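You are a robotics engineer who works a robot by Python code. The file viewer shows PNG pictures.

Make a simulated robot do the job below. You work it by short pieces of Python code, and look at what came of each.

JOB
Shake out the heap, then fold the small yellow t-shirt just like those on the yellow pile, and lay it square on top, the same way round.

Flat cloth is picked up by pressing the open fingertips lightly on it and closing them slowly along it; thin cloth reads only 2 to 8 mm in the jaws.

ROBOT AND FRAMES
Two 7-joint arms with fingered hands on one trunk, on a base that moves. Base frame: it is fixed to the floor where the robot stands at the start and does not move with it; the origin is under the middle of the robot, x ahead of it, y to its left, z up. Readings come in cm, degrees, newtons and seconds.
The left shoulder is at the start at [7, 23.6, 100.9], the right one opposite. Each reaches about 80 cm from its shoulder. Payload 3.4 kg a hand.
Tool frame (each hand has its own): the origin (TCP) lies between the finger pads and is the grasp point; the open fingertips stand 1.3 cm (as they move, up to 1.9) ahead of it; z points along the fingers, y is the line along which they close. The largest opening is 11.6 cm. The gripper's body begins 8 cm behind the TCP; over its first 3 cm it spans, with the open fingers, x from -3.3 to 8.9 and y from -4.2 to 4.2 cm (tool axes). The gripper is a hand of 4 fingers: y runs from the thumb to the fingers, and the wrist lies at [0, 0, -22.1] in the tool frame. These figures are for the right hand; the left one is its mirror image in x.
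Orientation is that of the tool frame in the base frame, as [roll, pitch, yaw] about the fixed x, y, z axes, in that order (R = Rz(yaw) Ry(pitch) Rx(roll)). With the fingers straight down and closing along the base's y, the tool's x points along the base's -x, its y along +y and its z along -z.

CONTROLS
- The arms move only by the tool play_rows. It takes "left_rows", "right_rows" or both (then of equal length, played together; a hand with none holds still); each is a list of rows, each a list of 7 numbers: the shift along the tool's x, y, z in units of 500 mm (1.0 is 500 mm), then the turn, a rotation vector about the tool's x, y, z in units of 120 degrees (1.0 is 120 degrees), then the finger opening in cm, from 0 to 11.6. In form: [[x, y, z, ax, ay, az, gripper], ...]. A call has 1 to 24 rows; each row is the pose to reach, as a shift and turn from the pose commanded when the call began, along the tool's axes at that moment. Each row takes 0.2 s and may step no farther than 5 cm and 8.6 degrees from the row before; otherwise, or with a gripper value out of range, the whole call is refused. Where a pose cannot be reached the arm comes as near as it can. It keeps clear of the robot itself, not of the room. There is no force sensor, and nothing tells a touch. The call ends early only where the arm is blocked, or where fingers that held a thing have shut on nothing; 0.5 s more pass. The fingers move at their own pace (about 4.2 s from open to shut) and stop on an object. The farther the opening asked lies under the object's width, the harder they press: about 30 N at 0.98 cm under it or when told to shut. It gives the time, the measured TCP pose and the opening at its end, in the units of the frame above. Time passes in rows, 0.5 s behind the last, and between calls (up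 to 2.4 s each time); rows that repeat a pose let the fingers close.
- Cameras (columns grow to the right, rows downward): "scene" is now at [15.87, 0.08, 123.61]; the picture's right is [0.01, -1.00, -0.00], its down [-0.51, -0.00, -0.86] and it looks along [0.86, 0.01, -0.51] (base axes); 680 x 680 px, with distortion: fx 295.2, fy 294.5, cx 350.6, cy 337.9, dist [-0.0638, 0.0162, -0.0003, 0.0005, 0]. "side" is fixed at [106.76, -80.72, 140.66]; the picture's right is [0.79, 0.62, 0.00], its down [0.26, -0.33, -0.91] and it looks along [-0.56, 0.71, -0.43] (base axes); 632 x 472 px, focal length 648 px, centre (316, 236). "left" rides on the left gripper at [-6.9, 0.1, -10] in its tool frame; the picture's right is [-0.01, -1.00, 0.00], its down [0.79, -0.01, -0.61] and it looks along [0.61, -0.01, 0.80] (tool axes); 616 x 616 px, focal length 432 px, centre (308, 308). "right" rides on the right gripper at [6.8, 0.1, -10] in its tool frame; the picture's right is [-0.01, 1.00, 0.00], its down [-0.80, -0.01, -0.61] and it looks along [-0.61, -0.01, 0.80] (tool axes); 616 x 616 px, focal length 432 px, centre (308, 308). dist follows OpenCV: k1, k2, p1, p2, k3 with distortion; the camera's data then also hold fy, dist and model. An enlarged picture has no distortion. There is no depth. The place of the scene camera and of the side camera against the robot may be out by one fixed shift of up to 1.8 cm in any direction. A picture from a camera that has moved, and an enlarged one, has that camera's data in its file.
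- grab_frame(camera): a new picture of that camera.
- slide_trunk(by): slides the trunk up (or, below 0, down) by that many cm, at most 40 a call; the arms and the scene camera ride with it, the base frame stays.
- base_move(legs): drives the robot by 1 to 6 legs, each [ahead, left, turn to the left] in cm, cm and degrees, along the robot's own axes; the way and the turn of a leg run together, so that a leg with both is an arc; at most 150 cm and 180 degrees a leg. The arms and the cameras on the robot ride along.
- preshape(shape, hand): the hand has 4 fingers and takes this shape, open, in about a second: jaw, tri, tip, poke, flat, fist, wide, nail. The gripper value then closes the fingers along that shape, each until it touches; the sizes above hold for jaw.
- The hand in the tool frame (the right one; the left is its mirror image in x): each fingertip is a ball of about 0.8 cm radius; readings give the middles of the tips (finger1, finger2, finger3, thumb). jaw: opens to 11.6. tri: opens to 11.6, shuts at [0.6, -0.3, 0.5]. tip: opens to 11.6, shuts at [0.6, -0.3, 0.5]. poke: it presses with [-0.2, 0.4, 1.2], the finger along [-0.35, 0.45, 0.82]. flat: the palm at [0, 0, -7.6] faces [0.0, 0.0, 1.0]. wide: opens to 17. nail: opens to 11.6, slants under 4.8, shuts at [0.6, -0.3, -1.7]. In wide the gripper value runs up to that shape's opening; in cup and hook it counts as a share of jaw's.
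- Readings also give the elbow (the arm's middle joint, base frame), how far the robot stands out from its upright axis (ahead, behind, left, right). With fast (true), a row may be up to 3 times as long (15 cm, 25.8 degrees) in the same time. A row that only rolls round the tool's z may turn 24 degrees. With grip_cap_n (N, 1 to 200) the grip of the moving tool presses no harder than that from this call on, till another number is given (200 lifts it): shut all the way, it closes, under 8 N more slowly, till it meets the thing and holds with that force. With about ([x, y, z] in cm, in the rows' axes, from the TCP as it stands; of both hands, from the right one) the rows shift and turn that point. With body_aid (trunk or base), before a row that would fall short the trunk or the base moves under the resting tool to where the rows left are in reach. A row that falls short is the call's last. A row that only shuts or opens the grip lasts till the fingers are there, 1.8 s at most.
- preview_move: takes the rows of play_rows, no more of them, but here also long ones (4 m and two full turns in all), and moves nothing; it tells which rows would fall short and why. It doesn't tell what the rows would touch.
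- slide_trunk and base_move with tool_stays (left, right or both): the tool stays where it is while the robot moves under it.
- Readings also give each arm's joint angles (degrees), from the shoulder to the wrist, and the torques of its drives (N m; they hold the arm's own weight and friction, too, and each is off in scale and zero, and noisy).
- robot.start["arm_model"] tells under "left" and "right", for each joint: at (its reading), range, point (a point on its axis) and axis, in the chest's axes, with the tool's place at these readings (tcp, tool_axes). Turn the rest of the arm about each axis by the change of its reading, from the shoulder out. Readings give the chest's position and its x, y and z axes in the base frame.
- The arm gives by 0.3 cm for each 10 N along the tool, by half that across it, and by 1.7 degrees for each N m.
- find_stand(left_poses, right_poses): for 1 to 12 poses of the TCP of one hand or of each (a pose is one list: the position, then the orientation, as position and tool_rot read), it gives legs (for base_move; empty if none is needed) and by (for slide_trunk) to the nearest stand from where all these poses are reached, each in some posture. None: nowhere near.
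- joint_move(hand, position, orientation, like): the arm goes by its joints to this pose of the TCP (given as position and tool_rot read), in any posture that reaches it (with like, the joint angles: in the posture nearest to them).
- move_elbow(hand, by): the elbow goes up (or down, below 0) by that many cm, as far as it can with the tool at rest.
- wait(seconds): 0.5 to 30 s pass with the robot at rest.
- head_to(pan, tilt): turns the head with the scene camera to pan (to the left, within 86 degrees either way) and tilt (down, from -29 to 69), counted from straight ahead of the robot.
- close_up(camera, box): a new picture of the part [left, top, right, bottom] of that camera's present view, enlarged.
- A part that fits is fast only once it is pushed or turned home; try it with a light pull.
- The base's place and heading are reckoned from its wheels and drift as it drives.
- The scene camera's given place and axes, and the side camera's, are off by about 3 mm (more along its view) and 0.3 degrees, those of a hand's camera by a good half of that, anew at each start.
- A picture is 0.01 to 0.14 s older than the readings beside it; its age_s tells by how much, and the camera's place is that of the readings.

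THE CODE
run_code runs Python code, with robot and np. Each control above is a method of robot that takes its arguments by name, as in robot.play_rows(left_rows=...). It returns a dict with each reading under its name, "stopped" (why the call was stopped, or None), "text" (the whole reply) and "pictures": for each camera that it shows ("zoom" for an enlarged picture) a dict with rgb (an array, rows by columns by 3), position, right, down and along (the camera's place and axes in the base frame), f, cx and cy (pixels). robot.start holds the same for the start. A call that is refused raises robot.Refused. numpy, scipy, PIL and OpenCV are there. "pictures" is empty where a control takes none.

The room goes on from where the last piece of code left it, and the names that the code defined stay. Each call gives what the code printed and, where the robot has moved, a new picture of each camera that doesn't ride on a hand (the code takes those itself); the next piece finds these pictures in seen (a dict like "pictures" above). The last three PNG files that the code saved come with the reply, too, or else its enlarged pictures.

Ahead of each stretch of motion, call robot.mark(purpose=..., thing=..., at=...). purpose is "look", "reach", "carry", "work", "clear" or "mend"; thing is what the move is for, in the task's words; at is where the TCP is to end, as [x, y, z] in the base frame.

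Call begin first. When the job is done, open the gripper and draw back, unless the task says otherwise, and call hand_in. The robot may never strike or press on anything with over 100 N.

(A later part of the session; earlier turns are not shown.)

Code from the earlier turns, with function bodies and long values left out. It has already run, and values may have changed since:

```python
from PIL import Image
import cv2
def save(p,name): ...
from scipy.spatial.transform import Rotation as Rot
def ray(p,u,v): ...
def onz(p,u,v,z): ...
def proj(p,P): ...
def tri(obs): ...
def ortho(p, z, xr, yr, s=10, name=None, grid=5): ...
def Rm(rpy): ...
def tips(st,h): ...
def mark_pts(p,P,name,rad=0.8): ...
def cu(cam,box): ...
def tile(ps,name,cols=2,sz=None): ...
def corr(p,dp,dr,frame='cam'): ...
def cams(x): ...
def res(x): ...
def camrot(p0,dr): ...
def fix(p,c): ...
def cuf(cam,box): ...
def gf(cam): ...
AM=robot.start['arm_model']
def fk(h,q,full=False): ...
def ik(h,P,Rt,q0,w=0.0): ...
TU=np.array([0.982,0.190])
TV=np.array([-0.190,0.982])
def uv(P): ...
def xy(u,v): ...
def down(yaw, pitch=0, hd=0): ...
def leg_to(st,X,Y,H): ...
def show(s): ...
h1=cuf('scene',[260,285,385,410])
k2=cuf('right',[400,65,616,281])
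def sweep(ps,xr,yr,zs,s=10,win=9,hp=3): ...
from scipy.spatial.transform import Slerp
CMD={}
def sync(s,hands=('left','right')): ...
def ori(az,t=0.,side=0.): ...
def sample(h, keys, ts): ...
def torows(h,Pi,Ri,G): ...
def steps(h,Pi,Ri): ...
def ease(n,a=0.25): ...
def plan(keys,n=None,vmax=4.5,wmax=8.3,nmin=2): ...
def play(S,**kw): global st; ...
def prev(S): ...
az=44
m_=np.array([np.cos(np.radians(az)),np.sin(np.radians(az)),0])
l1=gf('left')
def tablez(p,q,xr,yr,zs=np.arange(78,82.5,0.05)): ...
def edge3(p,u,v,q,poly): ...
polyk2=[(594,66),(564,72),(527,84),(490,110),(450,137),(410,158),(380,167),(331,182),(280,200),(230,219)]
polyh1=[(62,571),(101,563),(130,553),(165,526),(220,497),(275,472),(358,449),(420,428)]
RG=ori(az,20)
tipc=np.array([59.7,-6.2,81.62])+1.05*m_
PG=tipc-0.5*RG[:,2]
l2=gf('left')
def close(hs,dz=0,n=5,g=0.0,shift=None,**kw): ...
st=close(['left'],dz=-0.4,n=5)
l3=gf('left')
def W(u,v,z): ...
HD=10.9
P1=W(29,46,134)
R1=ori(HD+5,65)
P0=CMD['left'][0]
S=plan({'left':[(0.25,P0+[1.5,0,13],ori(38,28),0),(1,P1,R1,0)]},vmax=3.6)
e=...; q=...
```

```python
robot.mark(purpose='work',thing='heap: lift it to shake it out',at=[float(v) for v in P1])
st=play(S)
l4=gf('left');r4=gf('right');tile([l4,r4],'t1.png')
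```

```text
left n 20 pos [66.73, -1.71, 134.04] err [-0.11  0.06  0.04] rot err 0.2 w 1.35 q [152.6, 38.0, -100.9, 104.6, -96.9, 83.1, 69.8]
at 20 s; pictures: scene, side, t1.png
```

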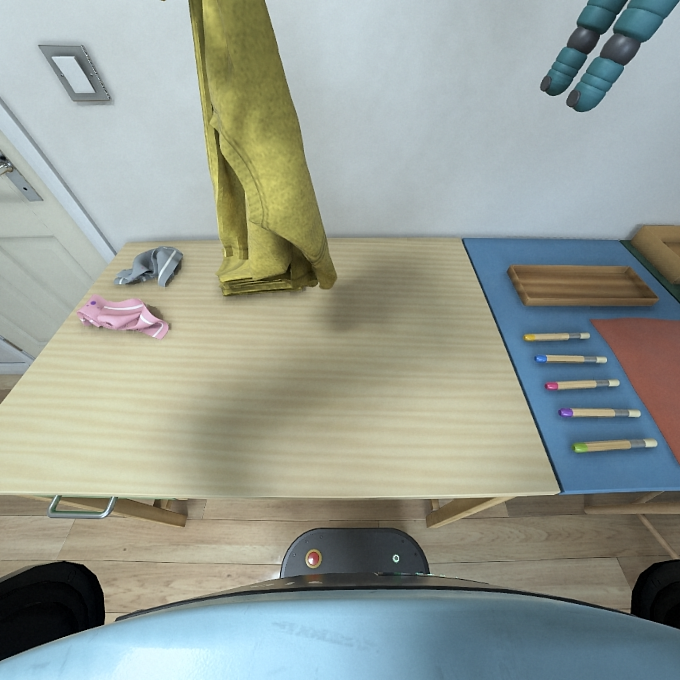

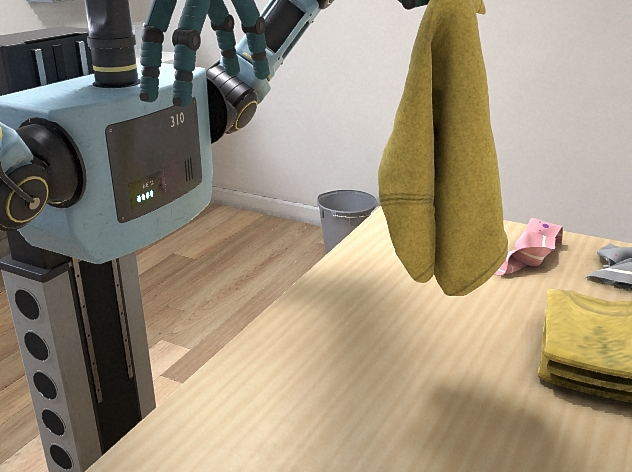

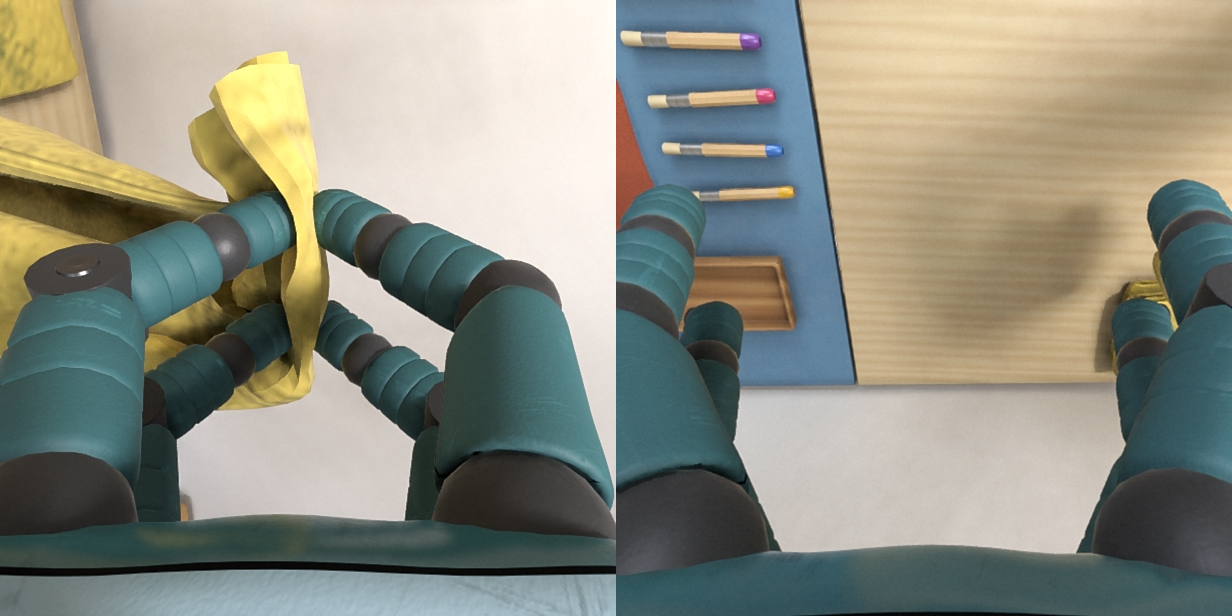

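```python
robot.mark(purpose='look',thing='hanging yellow t-shirt',at=[float(v) for v in P1])
st=robot.head_to(pan=0,tilt=36)
m1=cuf('scene',[130,50,450,390]);m2=cuf('side',[320,0,580,310]);m3=cuf('scene',[200,190,380,380]);m4=cuf('side',[360,130,530,305])
tile([m1,m2],'t1.png');tile([m3,m4],'t2.png')
```

```text
at 21 s; pictures: scene, side, t1.png, t2.png
```

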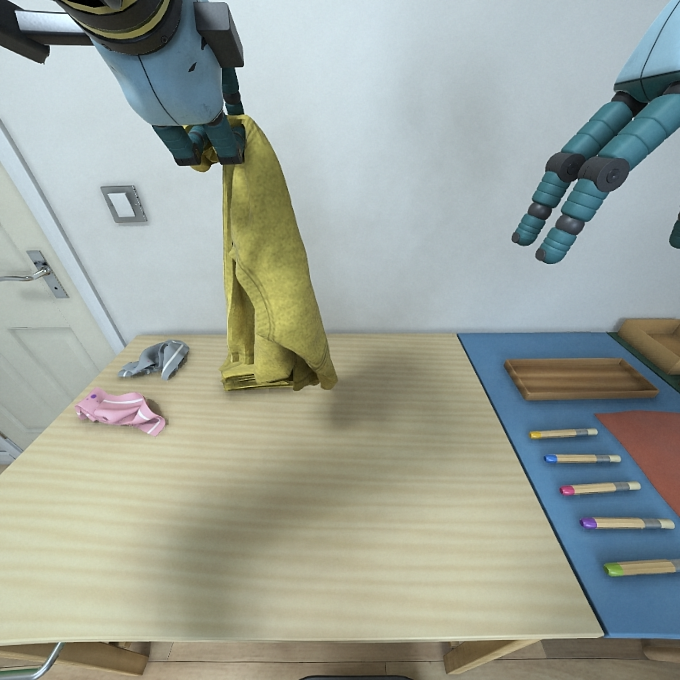

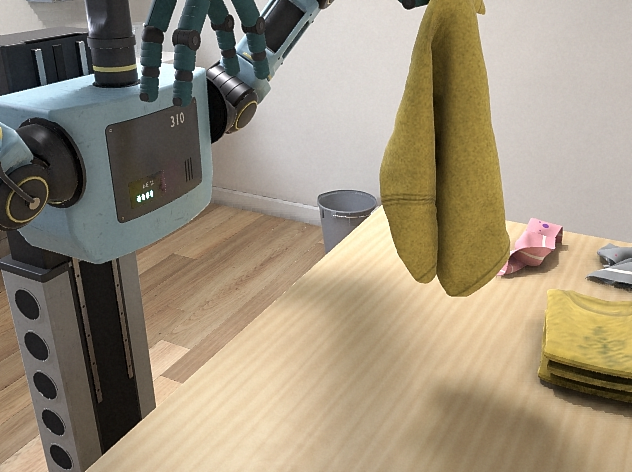

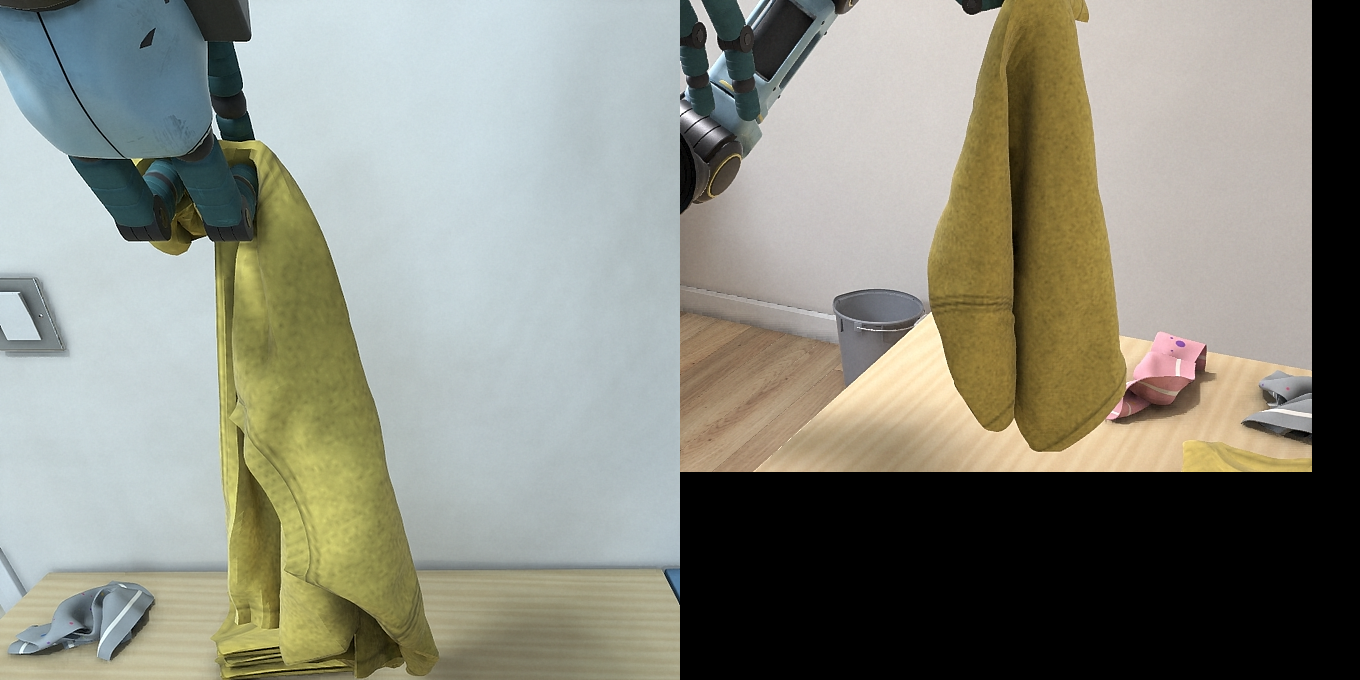

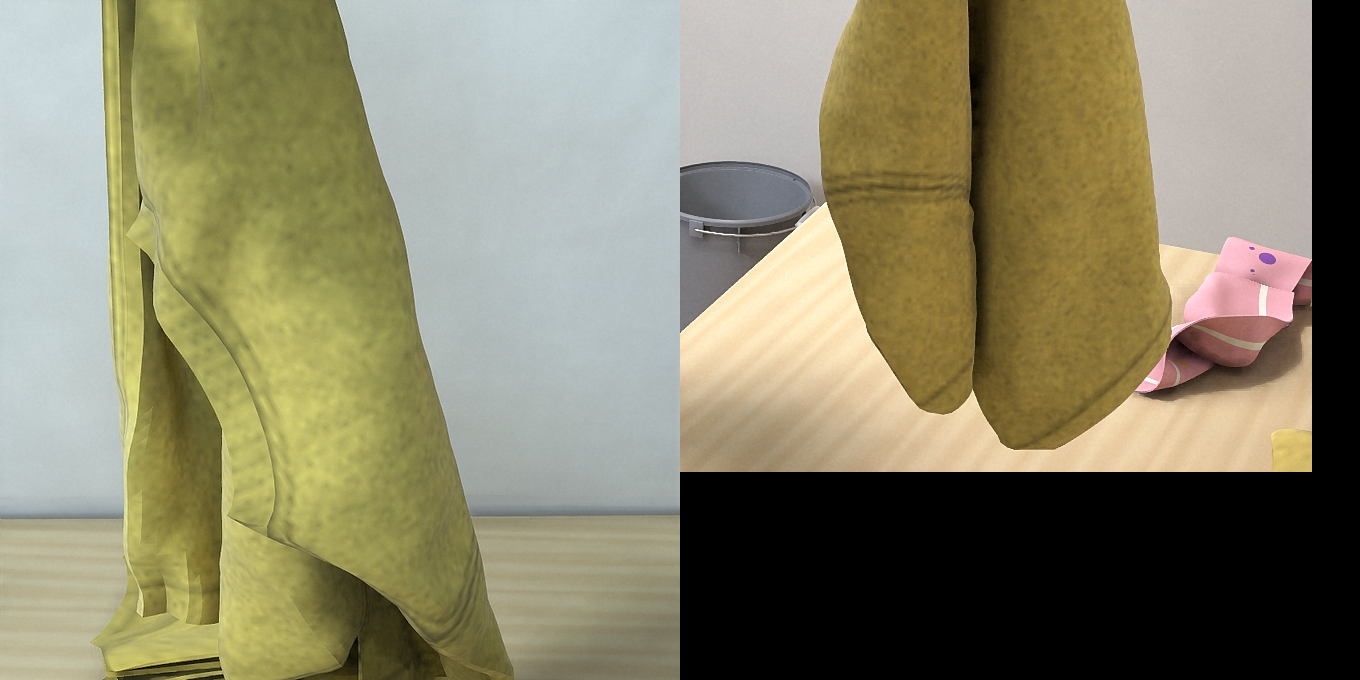

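```python
n1=cuf('scene',[240,285,355,400]);n2=cuf('side',[365,165,470,300]);n3=cuf('right',[496,0,616,200])
tile([n1,n2],'t1.png')
print(n2['rgb'].shape)
save(gf('right'),'r.png')
```

```text
(472, 632, 3)
at 21 s; pictures: t1.png, r.png
```

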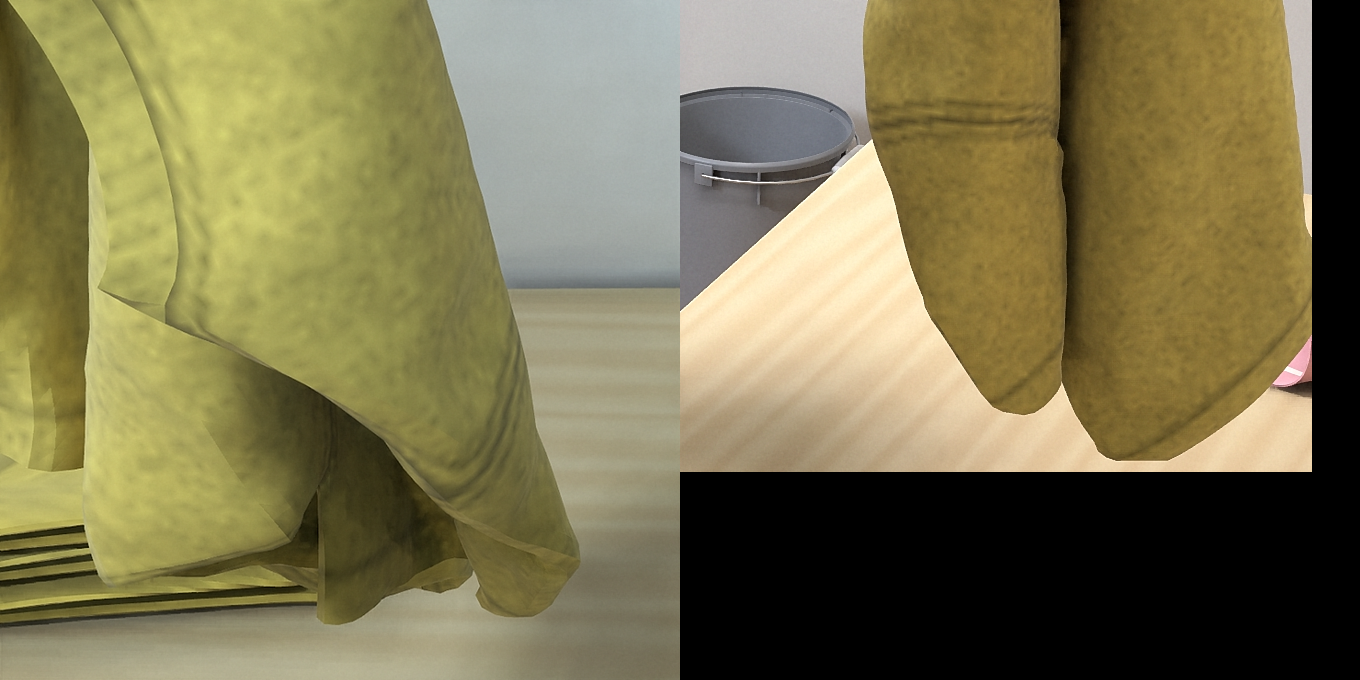

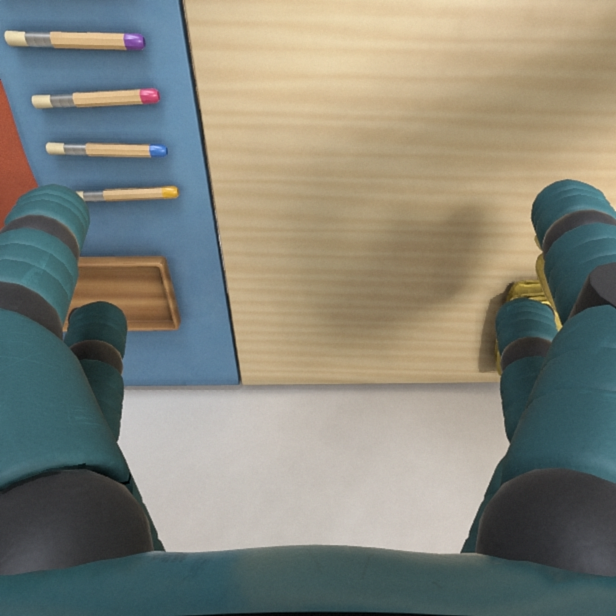

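```python
def curve3(p,u,v,q,poly,dr=(20,110)):
    poly=np.array(poly,float);o,d=ray(p,u,v);ts=np.arange(*dr,0.03);P=o+np.outer(ts,d);w=proj(q,P)
    D=np.full(len(ts),1e9)
    for a_,b_ in zip(poly[:-1],poly[1:]):
        f=np.clip((w-a_)@(b_-a_)/((b_-a_)@(b_-a_)),0,1);D=np.minimum(D,np.linalg.norm(w-(a_+np.outer(f,b_-a_)),axis=1))
    k=D.argmin();return P[k].round(2),round(D[k],1),w[k].round()
seam2=[(190,137),(230,130),(270,124),(320,127),(370,128)]
for u,v in [(440,500),(470,478),(495,440),(515,385),(522,345)]: print(curve3(n1,u,v,n2,seam2))
sil=[(185,-100),(183,40),(193,135),(208,180),(225,250),(245,305),(280,360),(312,405)]
print('edge')
for u,v in [(99,288),(165,322),(270,368),(350,415),(400,465),(443,503),(500,530),(578,556)]: print(curve3(n1,u,v,n2,sil))
print('cuff',curve3(n1,535,615,n2,[(312,405),(350,414),(378,392)]))
im=n2['rgb'].copy()
for (u,v),c in zip([(99,288),(270,368),(443,503),(522,345),(578,556),(535,615)],[(255,0,0),(0,255,0),(0,0,255),(255,0,255),(0,255,255),(255,255,255)]):
    o,d=ray(n1,u,v);w=proj(n2,o+np.outer([30,60],d)).astype(int);cv2.line(im,tuple(map(int,w[0])),tuple(map(int,w[1])),c,1)
Image.fromarray(im).save('z.png')
```

```text
(array([ 63.34, -10.51, 106.68]), np.float64(0.1), array([202., 135.]))
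(array([ 63.84, -11.12, 107.03]), np.float64(0.0), array([204., 134.]))
(array([ 64.75, -11.5 , 107.48]), np.float64(0.2), array([219., 132.]))
(array([ 66.11, -11.66, 108.08]), np.float64(0.2), array([249., 127.]))
(array([ 67.24, -11.57, 108.43]), np.float64(0.0), array([277., 124.]))
edge
(array([ 59.44,  -5.55, 114.75]), np.float64(16.5), array([ 195., -113.]))
(array([ 59.7 ,  -6.62, 113.9 ]), np.float64(0.1), array([185., -85.]))
(array([ 60.73,  -8.13, 112.21]), np.float64(0.2), array([184., -30.]))
(array([ 61.57,  -9.35, 110.48]), np.float64(0.1), array([183.,  25.]))
(array([ 62.3 , -10.05, 108.58]), np.float64(0.0), array([187.,  80.]))
(array([ 63.02, -10.69, 106.91]), np.float64(0.2), array([192., 129.]))
(array([ 64.56, -11.52, 104.79]), np.float64(0.1), array([212., 196.]))
(array([ 66.77, -12.89, 102.06]), np.float64(0.0), array([239., 288.]))
cuff (array([ 69.3 , -10.9 ,  96.92]), np.float64(0.0), array([315., 406.]))
at 21 s; pictures: z.png
```

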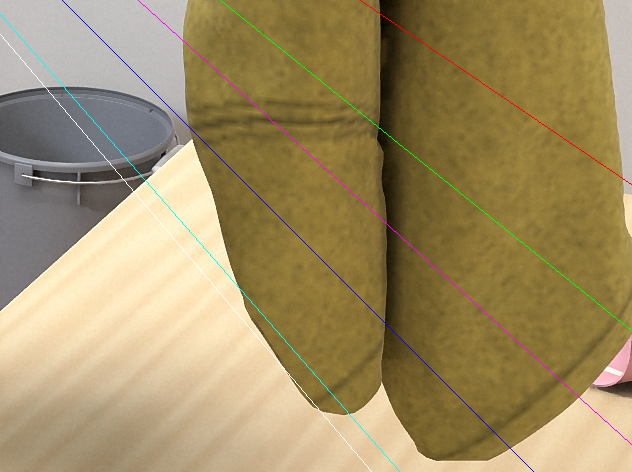

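```python
def chest(s=None):
    s=s or st; return np.array(s['chest position']),np.array(s['chest axes']).T
def ikw(h,P,R_,q0):
    c,A=chest(); q,e=ik(h,A.T@(np.array(P)-c),A.T@R_,np.array(q0,float)); return q,e
def frame(z,x):
    z=np.array(z,float);z/=np.linalg.norm(z);x=np.array(x,float);x=x-(x@z)*z;x/=np.linalg.norm(x);return np.stack([x,np.cross(z,x),z],1)
def dirv(az,el): a,e=np.radians([az,el]);return np.array([np.cos(a)*np.cos(e),np.sin(a)*np.cos(e),np.sin(e)])
def rpy(R_): return [float(v) for v in Rot.from_matrix(R_).as_euler('xyz',degrees=True)]
RB=frame(dirv(12,16),[0.45,-0.3,-0.84]);PB=np.array([65.2,-11.5,106.5])-0.5*RB[:,2];PBp=PB-6.0*RB[:,2]+0.7*RB[:,1]
for seed in ([60,45,-70,110,-100,70,0],[30,30,-50,110,-60,60,0],[90,50,-90,120,-100,80,-20],[40,20,-60,120,60,-60,0],[40,20,-60,120,150,60,0]):
    print('seed',seed)
    q=seed
    for P,R_ in [(PBp,RB),(PB,RB),(W(29,30,115),Slerp([0,1],Rot.from_matrix([RB,ori(HD,60)]))(0.5).as_matrix()),(W(29,15,128),ori(HD,60)),(W(20,15,100),ori(HD,30)),(W(6,15,82),ori(HD,0))]:
        q,e=ikw('right',P,R_,q);print(q.round(),round(e,1),'elbow',fk('right',q,True)[2][3].round(),'wrist',fk('right',q,True)[2][5].round())
```

```text
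seed [60, 45, -70, 110, -100, 70, 0]
[ -18.  -10.  -58.  120. -108.  -42.  -45.] 0.0 elbow [  0. -17. -26.] wrist [ 19.   4. -15.]
[-12. -17. -50. 117. -99. -35. -52.] 0.0 elbow [  3. -13. -25.] wrist [ 25.   4. -13.]
[  21.  -19.  -37.  132.  -33.  -80. -136.] 0.0 elbow [ 18. -13. -23.] wrist [28. -5.  5.]
[  92.   33.  -37.  115.   50. -115. -131.] 0.0 elbow [ 30. -37.   3.] wrist [ 31. -17.  26.]
[  56.   49.  -42.  141.   60. -112. -112.] 0.0 elbow [ 24. -43.  -9.] wrist [ 30. -17.   6.]
[  29.   57.  -53.  144.   58. -103. -107.] 0.4 elbow [ 17. -45. -14.] wrist [ 28. -17.  -9.]
seed [30, 30, -50, 110, -60, 60, 0]
[ -19.  -10.  -58.  120. -109.  -42.  -44.] 0.0 elbow [ -0. -16. -26.] wrist [ 19.   4. -15.]
[ -13.  -18.  -49.  117. -100.  -34.  -51.] 0.0 elbow [  3. -13. -25.] wrist [ 25.   4. -13.]
[  20.  -20.  -37.  132.  -34.  -79. -137.] 0.0 elbow [ 18. -13. -23.] wrist [28. -5.  5.]
[  92.   33.  -37.  115.   50. -115. -131.] 0.0 elbow [ 30. -37.   3.] wrist [ 31. -17.  26.]
[  56.   49.  -42.  141.   60. -112. -112.] 0.0 elbow [ 24. -43.  -9.] wrist [ 30. -17.   6.]
[  29.   57.  -53.  144.   58. -103. -107.] 0.4 elbow [ 17. -45. -14.] wrist [ 28. -17.  -9.]
seed [90, 50, -90, 120, -100, 80, -20]
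[  4.   1. -68. 120. -90. -64. -49.] 0.0 elbow [ 10. -22. -27.] wrist [ 19.   4. -15.]
[ 10.  -1. -60. 117. -81. -59. -52.] 0.0 elbow [ 13. -20. -27.] wrist [ 25.   4. -13.]
[  37.    0.  -42.  132.  -22.  -90. -116.] 0.0 elbow [ 25. -22. -21.] wrist [28. -5.  5.]
[  92.   33.  -37.  115.   50. -115. -131.] 0.0 elbow [ 30. -37.   3.] wrist [ 31. -17.  26.]
[  56.   49.  -42.  141.   60. -112. -112.] 0.0 elbow [ 24. -43.  -9.] wrist [ 30. -17.   6.]
[  29.   57.  -53.  144.   58. -103. -107.] 0.4 elbow [ 17. -45. -14.] wrist [ 28. -17.  -9.]
seed [40, 20, -60, 120, 60, -60, 0]
[  63.    6. -104.  120.  -49. -115.  -31.] 0.0 elbow [ 31. -24. -13.] wrist [ 19.   4. -15.]
[  66.   10.  -98.  117.  -43. -106.  -28.] 0.0 elbow [ 32. -26. -11.] wrist [ 25.   4. -13.]
[ 83.  30. -74. 132.  10. -96. -68.] 0.0 elbow [ 32. -35.  -2.] wrist [28. -5.  5.]
[ 101.   41.  -48.  115.   59. -107. -125.] 0.0 elbow [ 28. -40.   6.] wrist [ 31. -17.  26.]
[  74.   58.  -60.  141.   68. -100. -106.] 0.0 elbow [ 23. -46.  -3.] wrist [ 30. -17.   6.]
[  51.   62.  -75.  144.   64.  -92. -101.] 0.4 elbow [ 19. -47.  -9.] wrist [ 28. -17.  -9.]
seed [40, 20, -60, 120, 150, 60, 0]
[ 10.   4. -72. 120.  94.  70. 131.] 0.0 elbow [ 12. -23. -27.] wrist [ 19.   4. -15.]
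[ 16.   2. -64. 117. 103.  65. 130.] 0.0 elbow [ 15. -22. -26.] wrist [ 25.   4. -13.]
[ 41.   4. -45. 132. 161.  92.  69.] 0.0 elbow [ 26. -24. -19.] wrist [28. -5.  5.]
[ 67. -23.  -0. 116. 153. 115. -11.] 4.5 elbow [ 31. -13.  -7.] wrist [ 33. -17.  23.]
[  8. -23. -16. 144. 147. 115. -12.] 5.2 elbow [ 13. -12. -24.] wrist [ 29. -16.   1.]
[-26. -23. -15. 144. 148. 115. -12.] 3.1 elbow [ -2. -12. -24.] wrist [ 26. -16. -11.]
at 21 s; pictures: none, as the robot has not moved
```

```python
PL0,RL0,_=CMD['left']
dth=20;Rz=Rm([0,0,dth]);PL1=W(31.5,33,132.5);RL1=Rz@RL0
def mv(P): return PL1+Rz@(np.array(P)-PL0)
print('left',ikw('left',PL1,RL1,st['left_joint angles']))
RB=Rz@frame(dirv(2,16),[0.45,-0.3,-0.84]);PB=mv([65.2,-11.5,106.5])-0.5*RB[:,2];PBp=PB-7.0*RB[:,2]+0.5*RB[:,1]
PBr=PBp+np.array([*(-3*TU-7*TV),1]);print(uv(PB),uv(PBp),uv(PBr),PB)
for seed in ([20,20,-50,115,-50,-60,-60],[40,30,-70,115,-30,-80,-60]):
    q=seed
    for P,R_ in [(PBr,RB),(PBp,RB),(PB,RB),(W(29,20,115),Slerp([0,1],Rot.from_matrix([RB,ori(HD,60)]))(0.5).as_matrix()),(W(29,15,128),ori(HD,70)),(W(20,15,100),ori(HD,30)),(W(8,15,82),ori(HD,0))]:
        q,e=ikw('right',P,R_,q);print(q.round(),round(e,1),'elbow',fk('right',q,True)[2][3].round(),'wrist',fk('right',q,True)[2][5].round())
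```

```text
left (array([ 147.31,   -3.2 , -104.63,   68.96,  -96.55,   96.45,   84.61]), np.float64(0.0011408635748488363))
[30.95 23.05] [24.3  22.23] [21.3  15.23] [ 73.11 -23.94 104.86]
[-22.  49. -23. 144. -79. -39.  -8.] 1.8 elbow [  2. -43. -18.] wrist [ 23. -21. -17.]
[ -7.  34. -38. 139. -70. -40. -30.] 0.0 elbow [  6. -37. -24.] wrist [ 25. -14. -16.]
[  8.  29. -38. 129. -56. -39. -37.] 0.0 elbow [ 13. -35. -24.] wrist [ 31. -13. -14.]
[ 47.  44. -34. 144.  17. -80. -92.] 0.0 elbow [ 24. -41. -13.] wrist [ 29. -17.   5.]
[  86.   37.  -36.  123.   42. -109. -130.] 0.0 elbow [ 30. -39.   1.] wrist [ 29. -17.  23.]
[  55.   48.  -40.  141.   59. -113. -112.] 0.0 elbow [ 24. -43.  -9.] wrist [ 30. -17.   6.]
[  32.   56.  -53.  141.   59. -102. -109.] 0.0 elbow [ 17. -45. -14.] wrist [ 29. -17.  -9.]
[ 14.  70. -60. 144. -72. -64.  -0.] 1.8 elbow [ 11. -49. -11.] wrist [ 23. -21. -17.]
[ 21.  51. -64. 139. -65. -63. -18.] 0.0 elbow [ 15. -43. -18.] wrist [ 25. -14. -16.]
[ 30.  45. -60. 129. -54. -57. -21.] 0.0 elbow [ 19. -41. -18.] wrist [ 31. -13. -14.]
[ 64.  56. -51. 144.  21. -75. -77.] 0.0 elbow [ 23. -45.  -6.] wrist [ 29. -17.   5.]
[  96.   45.  -48.  123.   51. -101. -122.] 0.0 elbow [ 27. -42.   4.] wrist [ 29. -17.  23.]
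[  73.   58.  -58.  141.   67. -101. -106.] 0.0 elbow [ 23. -45.  -3.] wrist [ 30. -17.   6.]
[  53.   62.  -74.  141.   66.  -92. -104.] 0.0 elbow [ 20. -46.  -9.] wrist [ 29. -17.  -9.]
at 21 s; pictures: none, as the robot has not moved
```

```python
dth=18;Rz=Rm([0,0,dth]);PL1=W(32,38,133);RL1=Rz@RL0
print('left',ikw('left',PL1,RL1,st['left_joint angles']))
RB=Rz@frame(dirv(2,16),[0.45,-0.3,-0.84]);PB=mv([65.2,-11.5,106.5])-0.5*RB[:,2];PBp=PB-7.0*RB[:,2]+0.5*RB[:,1]
PBr=PBp+np.array([*(-0.5*TU-5*TV),1.0]);print(uv(PB),uv(PBp),uv(PBr),PB)
qr,e=ikw('right',PBr,RB,[20,45,-58,135,-62,-55,-22]);print(qr,e)
robot.mark(purpose='reach',thing='other shoulder of the hanging yellow t-shirt',at=[float(v) for v in PB])
st=robot.joint_move(hand='right',position=[float(v) for v in PBr],orientation=rpy(RB),like=[float(v) for v in qr]);show(st)
sync(st,['right'])
```

```text
left (array([ 148.61,    8.13, -105.12,   79.83,  -97.86,   93.75,   83.48]), np.float64(0.0007075971737489791))
[31.11 28.08] [24.43 27.49] [23.93 22.49] [ 72.3  -18.98 105.36]
[ 15.73  46.12 -58.86 140.8  -63.83 -62.04 -25.61] 0.00013620679541091567
Traceback (most recent call last):
  File "code28", line 8, in <module>
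    st=robot.joint_move(hand='right',position=[float(v) for v in PBr],orientation=rpy(RB),like=[float(v) for v in qr]);show(st)
Refused: it found no way there; nothing moved
at 21 s; pictures: scene, side
```

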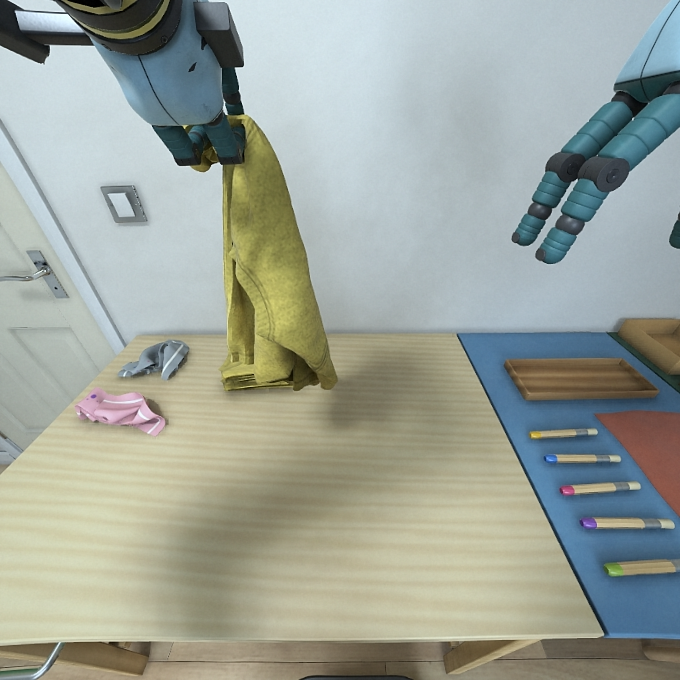

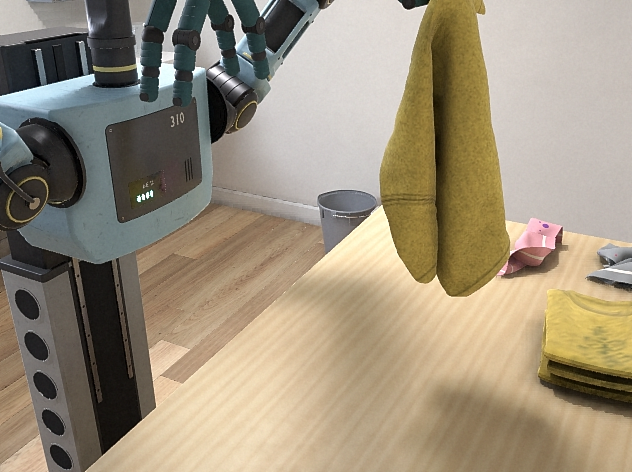

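```python
def fkw(h,q):
    c,A=chest();P,R_,pts,_=fk(h,q,True);return c+A@P,A@R_,c+pts@A.T
q0=np.array(st['right_joint angles'])
def dev(h,q0,q1):
    Ps=np.array([fkw(h,q0+(q1-q0)*f)[0] for f in np.linspace(0,1,21)]);a_,b_=Ps[0],Ps[-1]
    f=np.clip((Ps-a_)@(b_-a_)/((b_-a_)@(b_-a_)),0,1);return np.linalg.norm(Ps-(a_+np.outer(f,b_-a_)),axis=1).max().round(1),(min(a_[2],b_[2])-Ps[:,2].min()).round(1)
rng=np.random.default_rng(0);rg=np.array(AM['right']['range']);sols=[]
for i in range(60):
    q,e=ikw('right',PBr,RB,rng.uniform(rg[:,0],rg[:,1]))
    if e<0.05: sols.append(q)
for q in sorted(sols,key=lambda q:dev('right',q0,q)[0]): print(q.round(),dev('right',q0,q),fk('right',q,True)[2][3].round())
S=plan({'right':[(1,PBr,RB,5.0)]});r=prev(S);print([k for k in r])
```

```text
[ 41.  52. -82. 141. 121.  76. 163.] (np.float64(13.2), np.float64(0.0)) [ 20. -43. -14.]
[ -31.  -11.  -23.  141.    5.   -8. -135.] (np.float64(13.3), np.float64(5.4)) [ -5. -17. -24.]
[ 29.  50. -71. 141. 119.  70. 159.] (np.float64(13.3), np.float64(0.0)) [ 17. -43. -17.]
[ 30.  50. -72. 141. 119.  71. 159.] (np.float64(13.3), np.float64(0.0)) [ 17. -43. -16.]
[ 14.  46. -58. 141. 116.  61. 154.] (np.float64(13.6), np.float64(0.0)) [ 14. -41. -20.]
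[ 12.  44. -56. 141. 115.  60. 153.] (np.float64(13.7), np.float64(0.0)) [ 13. -41. -20.]
[ -33.  -15.  -22.  141.   26.   -9. -158.] (np.float64(14.0), np.float64(5.9)) [ -5. -16. -23.]
[ -30.   -9.  -23.  141.   -8.   -8. -121.] (np.float64(14.0), np.float64(6.0)) [ -4. -18. -24.]
[ -30.   -8.  -23.  141.  -14.   -8. -114.] (np.float64(14.4), np.float64(6.5)) [ -4. -18. -25.]
[ -30.   -8.  -23.  141.  -15.   -8. -113.] (np.float64(14.5), np.float64(6.6)) [ -4. -19. -25.]
[ -34.  -17.  -22.  141.   38.  -10. -171.] (np.float64(15.4), np.float64(6.7)) [ -5. -15. -23.]
[ -34.  -17.  -22.  141.   39.  -10. -172.] (np.float64(15.5), np.float64(6.8)) [ -5. -14. -23.]
[-11.  25. -35. 141. 112.  36. 139.] (np.float64(16.7), np.float64(1.0)) [  4. -34. -25.]
[-36. -23. -21. 141.  54. -14. 169.] (np.float64(18.6), np.float64(9.4)) [ -6. -12. -22.]
[-24.   4. -26. 141. 122.  16. 117.] (np.float64(22.5), np.float64(6.1)) [ -2. -24. -26.]
[ 22.  48. -64. 141. -63. -66. -23.] (np.float64(22.5), np.float64(3.0)) [ 15. -42. -18.]
[-24.   4. -26. 141. 122.  16. 116.] (np.float64(22.7), np.float64(6.4)) [ -2. -24. -26.]
[ 32.  51. -74. 141. -61. -72. -20.] (np.float64(23.5), np.float64(1.8)) [ 18. -43. -16.]
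[ 37.  52. -79. 141. -60. -74. -18.] (np.float64(24.0), np.float64(1.3)) [ 19. -43. -15.]
[ 44.  52. -85. 141. -58. -78. -16.] (np.float64(24.6), np.float64(0.7)) [ 20. -43. -13.]
[ 50.  52. -90. 141. -57. -80. -15.] (np.float64(25.1), np.float64(0.2)) [ 21. -44. -12.]
[  62.   52. -102.  141.  -54.  -86.  -11.] (np.float64(26.0), np.float64(0.0)) [ 24. -43.  -9.]
[ 112.   22. -146.  141.  -24. -115.   24.] (np.float64(26.3), np.float64(0.7)) [ 32. -32.   8.]
[ 112.   22. -146.  141.  -24. -115.   24.] (np.float64(26.3), np.float64(0.7)) [ 32. -32.   8.]
[  71.   50. -111.  141.  -51.  -91.   -7.] (np.float64(26.5), np.float64(0.0)) [ 25. -43.  -7.]
[ 103.   33. -139.  141.  -34. -109.   13.] (np.float64(27.0), np.float64(0.0)) [ 31. -37.   4.]
[  90.   43. -128.  141.  -44. -101.    2.] (np.float64(27.2), np.float64(0.0)) [ 28. -40.  -2.]
[ -36.  -23.  -21.  141. -126.   14.  -11.] (np.float64(29.7), np.float64(24.9)) [ -6. -12. -22.]
[ -36.  -23.  -21.  141. -126.   14.  -11.] (np.float64(29.7), np.float64(24.9)) [ -6. -12. -22.]
[ -36.  -23.  -21.  141. -126.   14.  -11.] (np.float64(29.7), np.float64(24.9)) [ -6. -12. -22.]
[-30.  -8. -23. 141. 164.   8.  68.] (np.float64(31.6), np.float64(14.4)) [ -4. -19. -25.]
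[ -33.  -16.  -22.  141. -145.   10.   12.] (np.float64(32.1), np.float64(26.1)) [ -5. -15. -23.]
[ -33.  -16.  -22.  141. -148.    9.   15.] (np.float64(32.5), np.float64(26.2)) [ -5. -15. -23.]
[ -32.  -13.  -23.  141. -164.    8.   33.] (np.float64(34.7), np.float64(27.0)) [ -5. -16. -24.]
[ -32.  -13.  -23.  141. -164.    8.   33.] (np.float64(34.7), np.float64(27.0)) [ -5. -16. -24.]
18 right hand would fall short: row 10, 11, 12, 13, 14, 15, 16, 17, 18 (row 10: joint 4 at its end (1 is at the shoulder); short by 1.4 cm and 6.0 degrees; another posture of the arm reaches the last pose; with body_aid the robot looks for a place from which the rows are in reach)
right fingertips at the last pose, as now bent (base frame): [[65.7, -20.0, 100.7], [64.4, -19.2, 104.2], [67.5, -31.3, 108.3], [68.9, -32.1, 104.8]]
['stopped', 'text', 'right hand would fall short', 'right fingertips at the last pose, as now bent (base frame)', 'pictures']
at 21 s; pictures: scene, side
```

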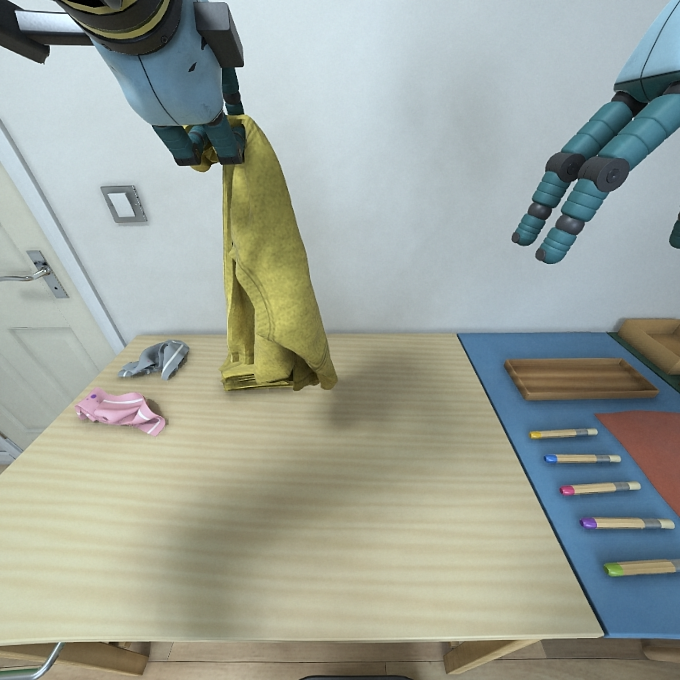

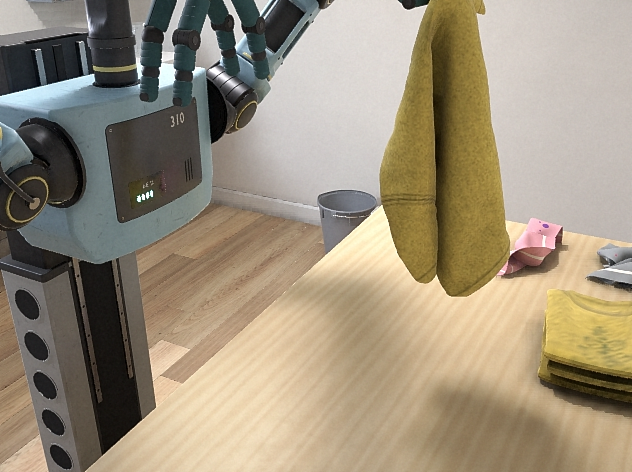

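```python
for u,v,z in [(24,22,106),(28,18,106),(28,12,106),(30,12,110),(26,14,112),(32,15,106),(26,18,102)]:
    for da in (0,-15,15):
        R_=Rm([0,0,da])@RB
        q,e=ikw('right',W(u,v,z),R_,[5,40,-50,135,-62,-50,-28]);d=dev('right',q0,q)
        print((u,v,z),da,q.round(),round(e,1),d)
```

```text
(24, 22, 106) 0 [  6.  41. -47. 143. -61. -54. -33.] 0.0 (np.float64(19.4), np.float64(5.0))
(24, 22, 106) -15 [  7.  25. -53. 137. -73. -66. -44.] 0.0 (np.float64(23.7), np.float64(6.9))
(24, 22, 106) 15 [  4.  55. -39. 144. -58. -38. -16.] 0.0 (np.float64(17.0), np.float64(4.4))
(28, 18, 106) 0 [  8.  48. -39. 139. -55. -49. -26.] 0.0 (np.float64(15.0), np.float64(1.6))
(28, 18, 106) -15 [ 10.  32. -45. 135. -63. -63. -39.] 0.0 (np.float64(18.6), np.float64(2.5))
(28, 18, 106) 15 [  4.  60. -31. 138. -59. -31.  -5.] 0.0 (np.float64(13.8), np.float64(2.4))
(28, 12, 106) 0 [ -1.  64. -28. 141. -56. -47.  -9.] 0.0 (np.float64(9.1), np.float64(0.6))
(28, 12, 106) -15 [  4.  46. -35. 140. -58. -61. -30.] 0.0 (np.float64(11.7), np.float64(0.1))
(28, 12, 106) 15 [  9.  83. -37. 136. -72. -41.  27.] 0.0 (np.float64(12.2), np.float64(1.6))
(30, 12, 110) 0 [  8.  63. -26. 141. -42. -46. -18.] 0.0 (np.float64(7.0), np.float64(0.0))
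(30, 12, 110) -15 [ 13.  45. -34. 140. -47. -62. -37.] 0.0 (np.float64(10.4), np.float64(0.0))
(30, 12, 110) 15 [ -3.  72. -13. 136. -57. -26.  11.] 0.0 (np.float64(6.2), np.float64(1.0))
(26, 14, 112) 0 [ -3.  40. -16. 144. -37. -36. -44.] 2.6 (np.float64(6.5), np.float64(0.4))
(26, 14, 112) -15 [  6.  30. -32. 144. -52. -59. -51.] 1.5 (np.float64(10.9), np.float64(1.5))
(26, 14, 112) 15 [-13.  60.  -0. 144. -37. -21. -18.] 1.0 (np.float64(3.3), np.float64(0.8))
(32, 15, 106) 0 [ 11.  51. -35. 132. -51. -43. -20.] 0.0 (np.float64(13.3), np.float64(0.2))
(32, 15, 106) -15 [ 13.  37. -40. 130. -57. -59. -34.] 0.0 (np.float64(16.5), np.float64(0.4))
(32, 15, 106) 15 [  5.  57. -24. 129. -59. -22.  -0.] 0.0 (np.float64(12.8), np.float64(1.3))
(26, 18, 102) 0 [  2.  50. -43. 137. -68. -50. -16.] 0.0 (np.float64(17.7), np.float64(3.2))
(26, 18, 102) -15 [  3.  35. -48. 134. -73. -63. -30.] 0.0 (np.float64(20.8), np.float64(3.8))
(26, 18, 102) 15 [  3.  64. -39. 136. -75. -38.   8.] 0.0 (np.float64(17.8), np.float64(3.5))
at 21 s; pictures: none, as the robot has not moved
```

```python
PBr=W(27,18,106);qr,e=ikw('right',PBr,RB,[14,50,-46,139,-55,-53,-24]);print(qr,dev('right',q0,qr))
robot.mark(purpose='reach',thing='other shoulder of the hanging yellow t-shirt',at=[float(v) for v in PB])
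st=robot.joint_move(hand='right',position=[float(v) for v in PBr],orientation=rpy(RB),like=[float(v) for v in qr]);show(st);print(st['right_elbow'])
sync(st,['right'])
PBp=PB-8.0*RB[:,2]+0.0*RB[:,1]
S=plan({'right':[(1,PBp,RB,5.0)],'left':[(1,PL1,RL1,0)]},n=12);r=prev(S)
```

```text
[ 11.83  52.78 -44.74 140.98 -55.72 -54.06 -22.04] (np.float64(15.5), np.float64(1.5))
Traceback (most recent call last):
  File "code31", line 4, in <module>
    st=robot.joint_move(hand='right',position=[float(v) for v in PBr],orientation=rpy(RB),like=[float(v) for v in qr]);show(st);print(st['right_elbow'])
Refused: it found no way there; nothing moved
at 21 s; pictures: scene, side
```

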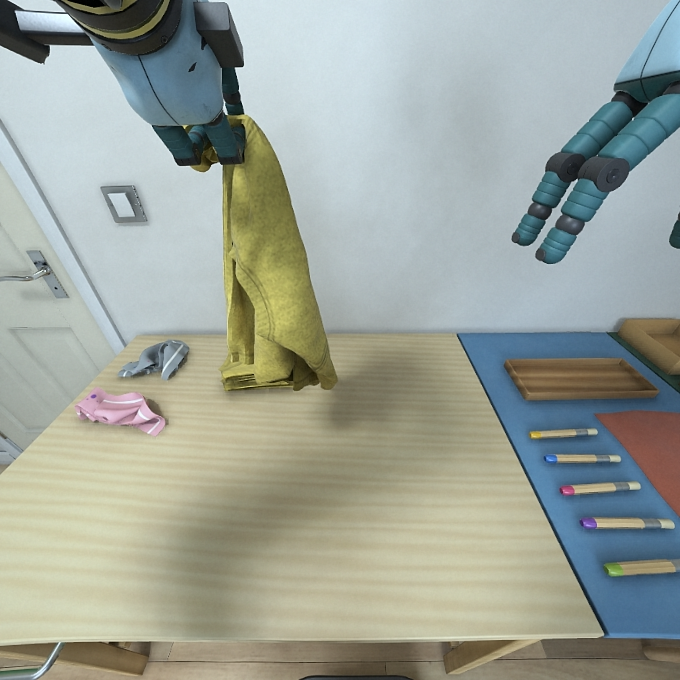

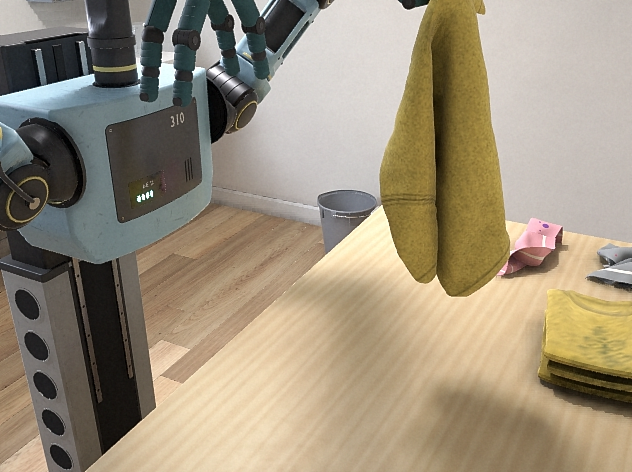

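```python
for f in np.linspace(0,1,11):
    q=q0+(qr-q0)*f;P,R_,pts,_=fk('right',q,True);print(q.round(),'tcp',P.round(),'wrist',pts[5].round(),'elbow',pts[3].round(),'z',R_[:,2])
print(fk('left',st['left_joint angles'],True)[2].round())
print(rpy(RB),Rm(rpy(RB))-RB)
print(robot.find_stand(right_poses=[[*map(float,PBr),*rpy(RB)]])['text'])
```

```text
[-16. 147.  57.  83. -34. 112. 133.] tcp [ 36. -19.  15.] wrist [ 36. -19.  37.] elbow [ 15. -37.  23.] z [ 0.  0. -1.]
[-13. 137.  47.  89. -36.  96. 117.] tcp [ 41. -22.  11.] wrist [ 38. -27.  33.] elbow [ 14. -41.  21.] z [ 0.15  0.2  -0.97]
[-10. 128.  36.  95. -38.  79. 102.] tcp [ 46. -25.   8.] wrist [ 39. -33.  27.] elbow [ 12. -44.  17.] z [ 0.31  0.36 -0.88]
[ -8. 118.  26. 101. -41.  63.  86.] tcp [ 50. -28.   4.] wrist [ 39. -38.  21.] elbow [ 11. -47.  14.] z [ 0.46  0.48 -0.75]
[ -5. 109.  16. 106. -43.  46.  71.] tcp [ 52. -29.   0.] wrist [ 39. -41.  13.] elbow [ 10. -49.   9.] z [ 0.59  0.56 -0.59]
[ -2. 100.   6. 112. -45.  29.  55.] tcp [ 54. -28.  -3.] wrist [ 39. -41.   5.] elbow [ 10. -50.   5.] z [ 0.7   0.59 -0.4 ]
[  1.  90.  -4. 118. -47.  13.  40.] tcp [ 55. -26.  -6.] wrist [ 38. -39.  -2.] elbow [ 10. -51.   0.] z [ 0.78  0.59 -0.21]
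[  4.  81. -14. 124. -49.  -4.  24.] tcp [ 55. -23.  -8.] wrist [ 36. -35.  -7.] elbow [ 10. -50.  -5.] z [ 0.85  0.53 -0.02]
[  6.  72. -24. 129. -51. -21.   9.] tcp [ 54. -20.  -8.] wrist [ 34. -30. -11.] elbow [ 10. -49.  -9.] z [0.89 0.43 0.13]
[  9.  62. -35. 135. -54. -37.  -7.] tcp [ 51. -17.  -8.] wrist [ 31. -24. -13.] elbow [ 11. -47. -14.] z [0.92 0.3  0.24]
[ 12.  53. -45. 141. -56. -54. -22.] tcp [ 48. -14.  -7.] wrist [ 27. -18. -13.] elbow [ 13. -44. -17.] z [0.95 0.16 0.28]
[[ 7. 17.  0.]
 [ 7. 24.  0.]
 [10. 29.  6.]
 [18. 38. 20.]
 [23. 31. 25.]
 [30. 12. 31.]
 [35. 12. 28.]]
[-48.29135834471759, 65.52610470758302, -30.952402311501594] [[ 0.  0.  0.]
 [-0.  0. -0.]
 [ 0.  0.  0.]]
legs: []
by: 0.0
at 21 s; pictures: scene, side
```

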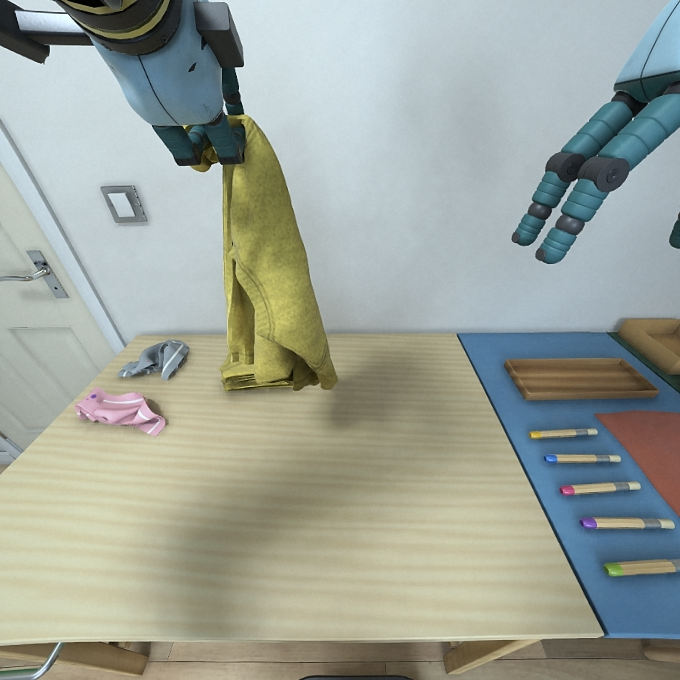

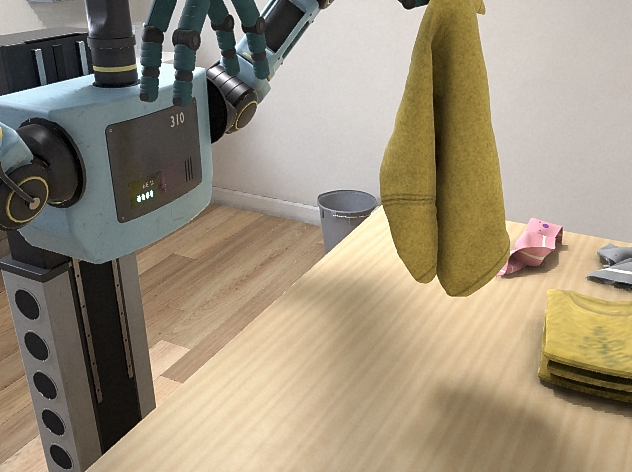

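```python
qp,e=ikw('right',PB-8*RB[:,2],RB,qr);print(qp,e)
path=[fkw('right',q0+(qr-q0)*f)[:2] for f in np.linspace(0.1,1,10)]
later=[(PB-8*RB[:,2],RB),(PB,RB),(W(32,20,115),Slerp([0,1],Rot.from_matrix([RB,ori(HD,60)]))(0.5).as_matrix()),(W(31,15,128),ori(HD,70)),(W(25,15,105),ori(HD,35)),(W(9,15,82),ori(HD,0))]
al=path+later
Sx={'right':(np.array([a_[0] for a_ in al]),np.array([a_[1] for a_ in al]),np.full(len(al),5.0))}
r=prev(Sx)
```

```text
[ 11.72  33.27 -59.85 135.3  -69.59 -59.51 -31.82] 0.0005014269850412334
16 right hand would fall short: row 7 (row 7: the arm can't take that pose from this posture; short by 2.1 cm and 9.0 degrees; another posture of the arm reaches the last pose; with body_aid the robot looks for a place from which the rows are in reach)
right fingertips at the last pose, as now bent (base frame): [[46.9, -39.1, 81.6], [46.1, -35.4, 81.6], [59.1, -32.9, 81.6], [59.8, -36.6, 81.6]]
at 21 s; pictures: scene, side
```

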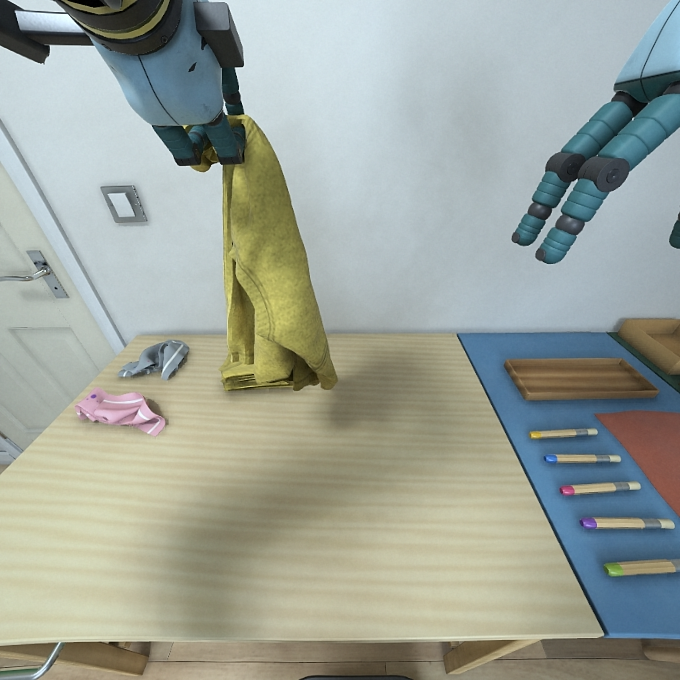

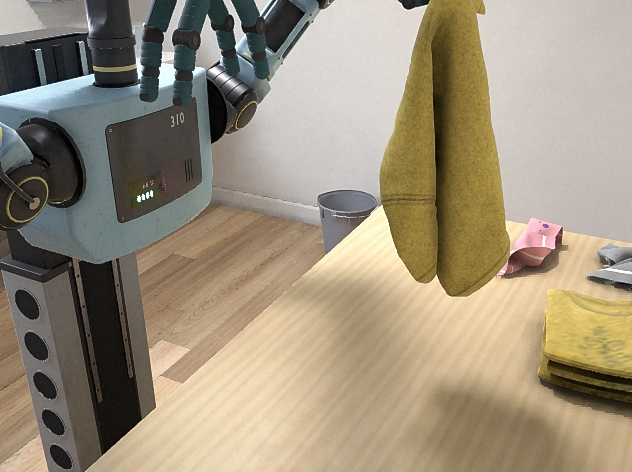

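```python
done=False
for (u,v,z) in [(30,15,106),(33,13,106),(35,10,107),(35,5,108)]:
    PBr=W(u,v,z);qr,e=ikw('right',PBr,RB,[14,50,-46,130,-55,-53,-24]);print((u,v,z),qr,dev('right',q0,qr))
    try:
        st=robot.joint_move(hand='right',position=[float(v) for v in PBr],orientation=rpy(RB),like=[float(v) for v in qr]);show(st);print(st['right_elbow']);sync(st,['right']);done=True;break
    except robot.Refused as ex: print('refused',ex)
```

```text
(30, 15, 106) [ 12.96  57.12 -40.05 136.45 -53.14 -49.21 -15.53] (np.float64(13.2), np.float64(0.3))
refused it found no way there; nothing moved
(33, 13, 106) [ 15.33  57.59 -37.75 130.71 -51.76 -44.32 -11.99] (np.float64(12.8), np.float64(0.0))
refused it found no way there; nothing moved
(35, 10, 107) [ 16.17  61.13 -33.91 127.29 -49.77 -39.84  -7.54] (np.float64(11.0), np.float64(0.0))
refused it found no way there; nothing moved
(35, 5, 108) [ 12.17  73.16 -28.89 126.38 -53.21 -38.15   7.62] (np.float64(7.6), np.float64(0.0))
refused it found no way there; nothing moved
at 21 s; pictures: scene, side
```

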